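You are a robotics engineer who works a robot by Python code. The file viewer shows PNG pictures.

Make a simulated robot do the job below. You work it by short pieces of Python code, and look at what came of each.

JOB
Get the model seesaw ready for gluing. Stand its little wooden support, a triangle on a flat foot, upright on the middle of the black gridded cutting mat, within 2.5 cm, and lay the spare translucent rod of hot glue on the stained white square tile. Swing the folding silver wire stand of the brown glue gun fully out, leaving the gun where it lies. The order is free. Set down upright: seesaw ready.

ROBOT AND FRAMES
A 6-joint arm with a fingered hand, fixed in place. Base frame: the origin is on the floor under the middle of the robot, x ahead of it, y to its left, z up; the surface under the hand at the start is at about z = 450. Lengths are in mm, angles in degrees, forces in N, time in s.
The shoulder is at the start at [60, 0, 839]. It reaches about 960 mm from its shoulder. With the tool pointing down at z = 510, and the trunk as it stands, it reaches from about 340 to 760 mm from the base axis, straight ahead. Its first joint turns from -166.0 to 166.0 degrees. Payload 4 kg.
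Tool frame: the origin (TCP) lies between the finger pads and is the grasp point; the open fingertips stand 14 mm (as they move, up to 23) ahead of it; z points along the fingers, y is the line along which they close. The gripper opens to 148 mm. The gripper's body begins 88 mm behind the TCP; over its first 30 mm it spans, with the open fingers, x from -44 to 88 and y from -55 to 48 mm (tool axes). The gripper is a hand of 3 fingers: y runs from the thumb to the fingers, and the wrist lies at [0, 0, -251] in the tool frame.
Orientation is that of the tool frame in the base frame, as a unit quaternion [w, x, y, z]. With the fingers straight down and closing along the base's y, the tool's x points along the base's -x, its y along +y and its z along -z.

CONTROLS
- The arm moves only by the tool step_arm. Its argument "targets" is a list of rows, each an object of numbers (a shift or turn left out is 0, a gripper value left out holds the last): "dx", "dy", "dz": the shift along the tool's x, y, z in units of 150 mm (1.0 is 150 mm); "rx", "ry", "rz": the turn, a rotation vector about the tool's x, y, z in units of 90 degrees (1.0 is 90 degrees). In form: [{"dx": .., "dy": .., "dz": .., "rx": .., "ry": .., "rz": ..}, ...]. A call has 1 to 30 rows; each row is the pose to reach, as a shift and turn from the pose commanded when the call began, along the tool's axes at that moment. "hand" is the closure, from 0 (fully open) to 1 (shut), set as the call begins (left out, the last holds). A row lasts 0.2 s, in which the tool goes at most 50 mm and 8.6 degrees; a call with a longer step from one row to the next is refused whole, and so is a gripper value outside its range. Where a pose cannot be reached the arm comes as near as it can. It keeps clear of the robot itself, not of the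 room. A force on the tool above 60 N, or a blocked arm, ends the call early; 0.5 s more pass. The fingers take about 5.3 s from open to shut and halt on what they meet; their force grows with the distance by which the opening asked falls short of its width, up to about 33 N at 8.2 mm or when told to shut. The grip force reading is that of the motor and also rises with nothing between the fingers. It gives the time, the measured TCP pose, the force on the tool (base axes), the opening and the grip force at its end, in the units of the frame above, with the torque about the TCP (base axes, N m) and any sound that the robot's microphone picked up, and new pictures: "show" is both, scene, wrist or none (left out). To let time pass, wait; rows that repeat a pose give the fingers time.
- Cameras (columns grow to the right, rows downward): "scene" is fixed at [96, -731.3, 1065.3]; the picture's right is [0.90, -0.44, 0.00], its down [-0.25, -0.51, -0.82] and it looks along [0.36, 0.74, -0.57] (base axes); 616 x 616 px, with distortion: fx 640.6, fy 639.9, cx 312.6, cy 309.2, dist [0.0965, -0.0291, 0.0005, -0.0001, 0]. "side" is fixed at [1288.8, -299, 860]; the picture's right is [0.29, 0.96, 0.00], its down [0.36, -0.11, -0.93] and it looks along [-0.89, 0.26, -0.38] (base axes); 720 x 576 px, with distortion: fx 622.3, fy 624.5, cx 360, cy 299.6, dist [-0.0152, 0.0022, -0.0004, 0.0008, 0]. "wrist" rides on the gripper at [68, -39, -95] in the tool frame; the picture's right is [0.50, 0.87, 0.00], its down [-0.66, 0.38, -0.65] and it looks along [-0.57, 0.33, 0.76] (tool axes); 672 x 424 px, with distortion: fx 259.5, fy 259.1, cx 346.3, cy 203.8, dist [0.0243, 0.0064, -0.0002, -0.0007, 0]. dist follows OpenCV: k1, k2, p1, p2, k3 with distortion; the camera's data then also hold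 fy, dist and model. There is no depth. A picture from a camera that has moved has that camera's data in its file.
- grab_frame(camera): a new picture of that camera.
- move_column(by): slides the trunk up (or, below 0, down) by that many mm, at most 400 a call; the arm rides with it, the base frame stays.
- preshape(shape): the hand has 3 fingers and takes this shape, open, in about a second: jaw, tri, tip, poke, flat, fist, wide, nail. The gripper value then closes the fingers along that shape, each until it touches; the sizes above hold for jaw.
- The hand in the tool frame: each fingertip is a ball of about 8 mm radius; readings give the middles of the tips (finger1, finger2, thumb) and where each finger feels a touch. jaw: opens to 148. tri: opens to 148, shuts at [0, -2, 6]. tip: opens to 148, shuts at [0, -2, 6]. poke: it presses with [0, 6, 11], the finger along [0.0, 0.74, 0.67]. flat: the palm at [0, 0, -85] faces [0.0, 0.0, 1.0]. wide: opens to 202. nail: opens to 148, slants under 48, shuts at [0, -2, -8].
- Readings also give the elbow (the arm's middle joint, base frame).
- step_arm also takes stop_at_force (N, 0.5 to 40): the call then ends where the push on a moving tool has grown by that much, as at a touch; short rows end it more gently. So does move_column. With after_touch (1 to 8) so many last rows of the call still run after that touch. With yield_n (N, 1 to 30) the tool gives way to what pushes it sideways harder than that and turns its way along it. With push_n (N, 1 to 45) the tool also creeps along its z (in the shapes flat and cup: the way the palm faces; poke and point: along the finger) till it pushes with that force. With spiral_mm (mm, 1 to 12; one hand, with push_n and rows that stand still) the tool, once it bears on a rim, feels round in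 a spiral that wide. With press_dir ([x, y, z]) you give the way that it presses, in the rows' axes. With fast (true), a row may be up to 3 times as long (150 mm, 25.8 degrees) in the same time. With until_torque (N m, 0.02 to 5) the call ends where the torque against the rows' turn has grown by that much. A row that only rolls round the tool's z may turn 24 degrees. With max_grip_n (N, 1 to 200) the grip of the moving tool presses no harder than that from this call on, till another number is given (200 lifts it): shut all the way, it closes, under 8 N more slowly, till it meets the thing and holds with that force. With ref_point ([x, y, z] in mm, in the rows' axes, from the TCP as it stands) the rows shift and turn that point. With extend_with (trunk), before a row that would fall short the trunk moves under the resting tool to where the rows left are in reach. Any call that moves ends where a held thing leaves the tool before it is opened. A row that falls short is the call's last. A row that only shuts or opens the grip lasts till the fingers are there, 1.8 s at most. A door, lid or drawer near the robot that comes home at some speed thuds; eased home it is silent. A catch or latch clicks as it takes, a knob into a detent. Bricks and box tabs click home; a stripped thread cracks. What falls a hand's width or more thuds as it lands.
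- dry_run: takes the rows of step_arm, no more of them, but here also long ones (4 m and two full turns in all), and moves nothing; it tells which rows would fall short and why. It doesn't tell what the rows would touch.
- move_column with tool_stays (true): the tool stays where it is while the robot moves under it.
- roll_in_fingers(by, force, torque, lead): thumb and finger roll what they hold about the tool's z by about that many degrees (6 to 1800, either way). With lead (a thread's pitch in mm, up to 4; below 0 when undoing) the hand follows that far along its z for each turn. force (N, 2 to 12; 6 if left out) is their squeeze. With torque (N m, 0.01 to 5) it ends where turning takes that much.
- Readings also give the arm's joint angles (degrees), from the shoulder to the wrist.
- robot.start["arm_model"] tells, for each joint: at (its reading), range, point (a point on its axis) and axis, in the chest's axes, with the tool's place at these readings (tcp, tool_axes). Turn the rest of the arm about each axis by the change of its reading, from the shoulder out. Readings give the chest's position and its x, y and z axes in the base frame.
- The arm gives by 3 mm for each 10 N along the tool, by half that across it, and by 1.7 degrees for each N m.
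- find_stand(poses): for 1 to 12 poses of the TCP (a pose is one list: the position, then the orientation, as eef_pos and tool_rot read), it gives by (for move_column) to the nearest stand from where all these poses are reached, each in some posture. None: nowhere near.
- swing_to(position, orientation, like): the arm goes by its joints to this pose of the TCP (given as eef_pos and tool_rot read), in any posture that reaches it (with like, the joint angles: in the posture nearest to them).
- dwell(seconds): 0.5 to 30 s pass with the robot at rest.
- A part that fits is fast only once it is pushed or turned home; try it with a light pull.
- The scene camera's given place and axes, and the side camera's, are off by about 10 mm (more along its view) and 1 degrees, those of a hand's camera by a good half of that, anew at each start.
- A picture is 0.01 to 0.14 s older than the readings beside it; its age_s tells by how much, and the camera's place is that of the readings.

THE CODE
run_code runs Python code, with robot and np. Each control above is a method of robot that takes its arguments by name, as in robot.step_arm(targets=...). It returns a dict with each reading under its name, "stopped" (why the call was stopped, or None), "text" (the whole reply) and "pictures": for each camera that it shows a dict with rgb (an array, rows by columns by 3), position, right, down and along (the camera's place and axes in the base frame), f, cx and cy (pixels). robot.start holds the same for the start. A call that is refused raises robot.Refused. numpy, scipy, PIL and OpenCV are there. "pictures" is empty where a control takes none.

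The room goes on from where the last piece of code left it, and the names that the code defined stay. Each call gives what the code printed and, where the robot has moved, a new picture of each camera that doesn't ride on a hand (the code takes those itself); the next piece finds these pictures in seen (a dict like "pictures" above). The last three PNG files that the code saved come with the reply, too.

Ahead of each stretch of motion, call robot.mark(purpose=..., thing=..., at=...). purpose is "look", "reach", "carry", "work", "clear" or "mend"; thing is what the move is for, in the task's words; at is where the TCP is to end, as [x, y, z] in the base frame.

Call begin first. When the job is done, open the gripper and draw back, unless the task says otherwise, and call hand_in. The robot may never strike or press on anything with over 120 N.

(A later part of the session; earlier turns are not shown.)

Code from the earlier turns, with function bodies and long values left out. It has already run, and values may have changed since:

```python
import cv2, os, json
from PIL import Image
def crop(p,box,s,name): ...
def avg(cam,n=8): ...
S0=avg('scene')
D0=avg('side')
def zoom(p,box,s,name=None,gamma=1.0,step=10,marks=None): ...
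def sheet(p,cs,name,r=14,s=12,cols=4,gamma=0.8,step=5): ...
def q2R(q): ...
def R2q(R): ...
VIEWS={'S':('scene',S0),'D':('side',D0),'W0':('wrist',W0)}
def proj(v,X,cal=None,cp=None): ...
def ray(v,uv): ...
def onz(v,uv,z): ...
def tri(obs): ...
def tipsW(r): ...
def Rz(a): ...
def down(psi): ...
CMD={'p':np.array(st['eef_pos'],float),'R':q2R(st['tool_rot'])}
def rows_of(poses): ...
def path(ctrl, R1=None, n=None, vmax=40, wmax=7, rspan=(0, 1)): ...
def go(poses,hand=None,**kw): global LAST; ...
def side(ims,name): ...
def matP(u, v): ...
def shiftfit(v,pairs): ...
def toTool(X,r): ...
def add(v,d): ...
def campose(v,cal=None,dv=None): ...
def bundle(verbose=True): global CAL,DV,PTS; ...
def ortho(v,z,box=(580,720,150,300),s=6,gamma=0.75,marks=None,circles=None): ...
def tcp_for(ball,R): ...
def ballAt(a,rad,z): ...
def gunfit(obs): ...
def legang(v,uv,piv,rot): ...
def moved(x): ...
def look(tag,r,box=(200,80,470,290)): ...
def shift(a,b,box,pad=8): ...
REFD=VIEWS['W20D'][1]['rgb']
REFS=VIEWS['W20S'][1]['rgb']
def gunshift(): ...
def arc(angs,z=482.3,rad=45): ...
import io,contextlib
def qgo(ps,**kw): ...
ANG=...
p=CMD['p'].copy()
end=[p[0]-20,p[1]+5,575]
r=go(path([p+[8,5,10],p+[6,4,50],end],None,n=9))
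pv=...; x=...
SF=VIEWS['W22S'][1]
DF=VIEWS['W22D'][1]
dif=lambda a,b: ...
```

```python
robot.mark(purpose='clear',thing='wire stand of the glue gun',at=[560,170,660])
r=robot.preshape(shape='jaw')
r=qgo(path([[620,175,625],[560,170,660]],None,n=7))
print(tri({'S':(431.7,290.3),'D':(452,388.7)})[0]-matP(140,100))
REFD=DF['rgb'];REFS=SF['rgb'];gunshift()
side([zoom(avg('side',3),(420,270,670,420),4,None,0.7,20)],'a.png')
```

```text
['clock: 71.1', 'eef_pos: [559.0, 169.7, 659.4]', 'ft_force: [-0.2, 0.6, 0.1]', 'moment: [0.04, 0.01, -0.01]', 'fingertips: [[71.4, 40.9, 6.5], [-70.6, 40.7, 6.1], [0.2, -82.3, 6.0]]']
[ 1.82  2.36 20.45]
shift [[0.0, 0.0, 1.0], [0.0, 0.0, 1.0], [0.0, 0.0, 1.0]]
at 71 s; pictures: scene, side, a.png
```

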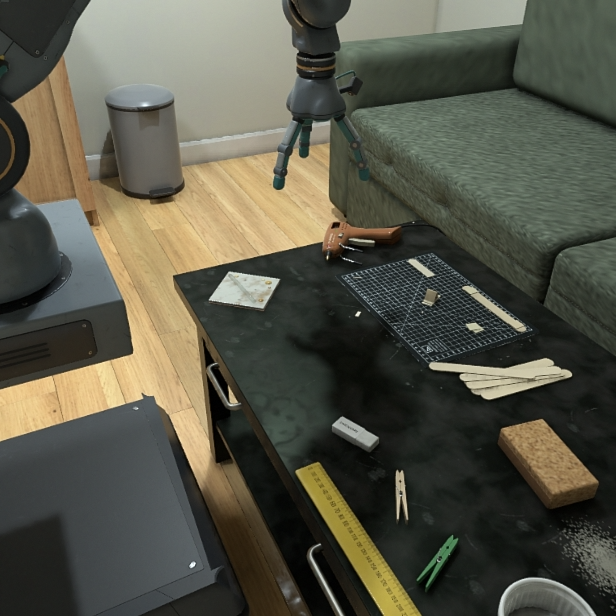

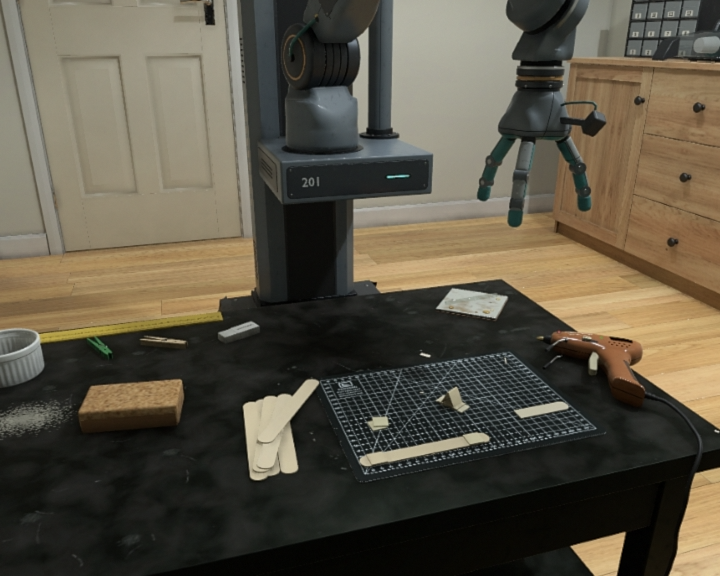

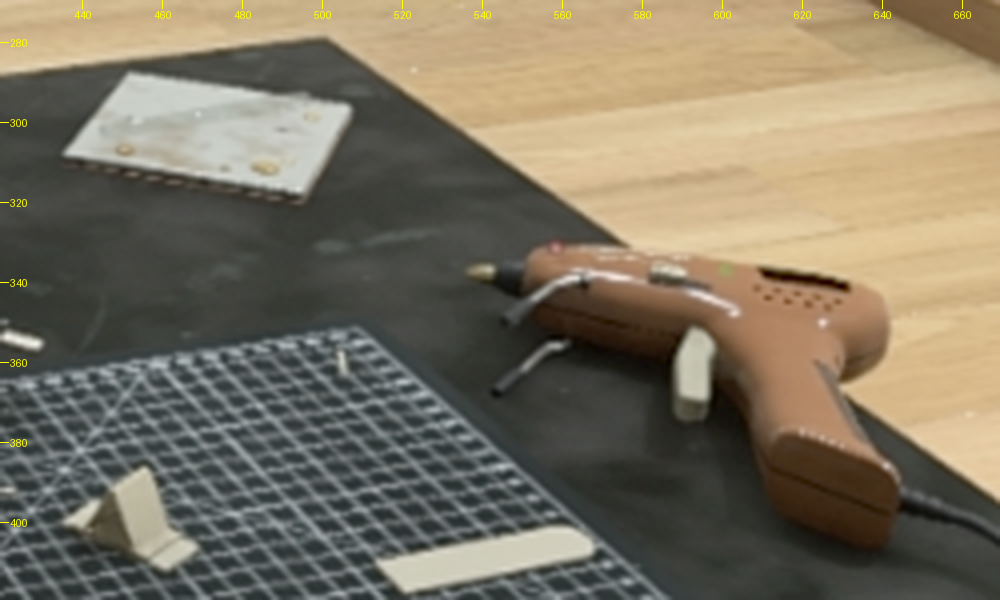

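Request:
hand_in()

```text
Handed in.
```

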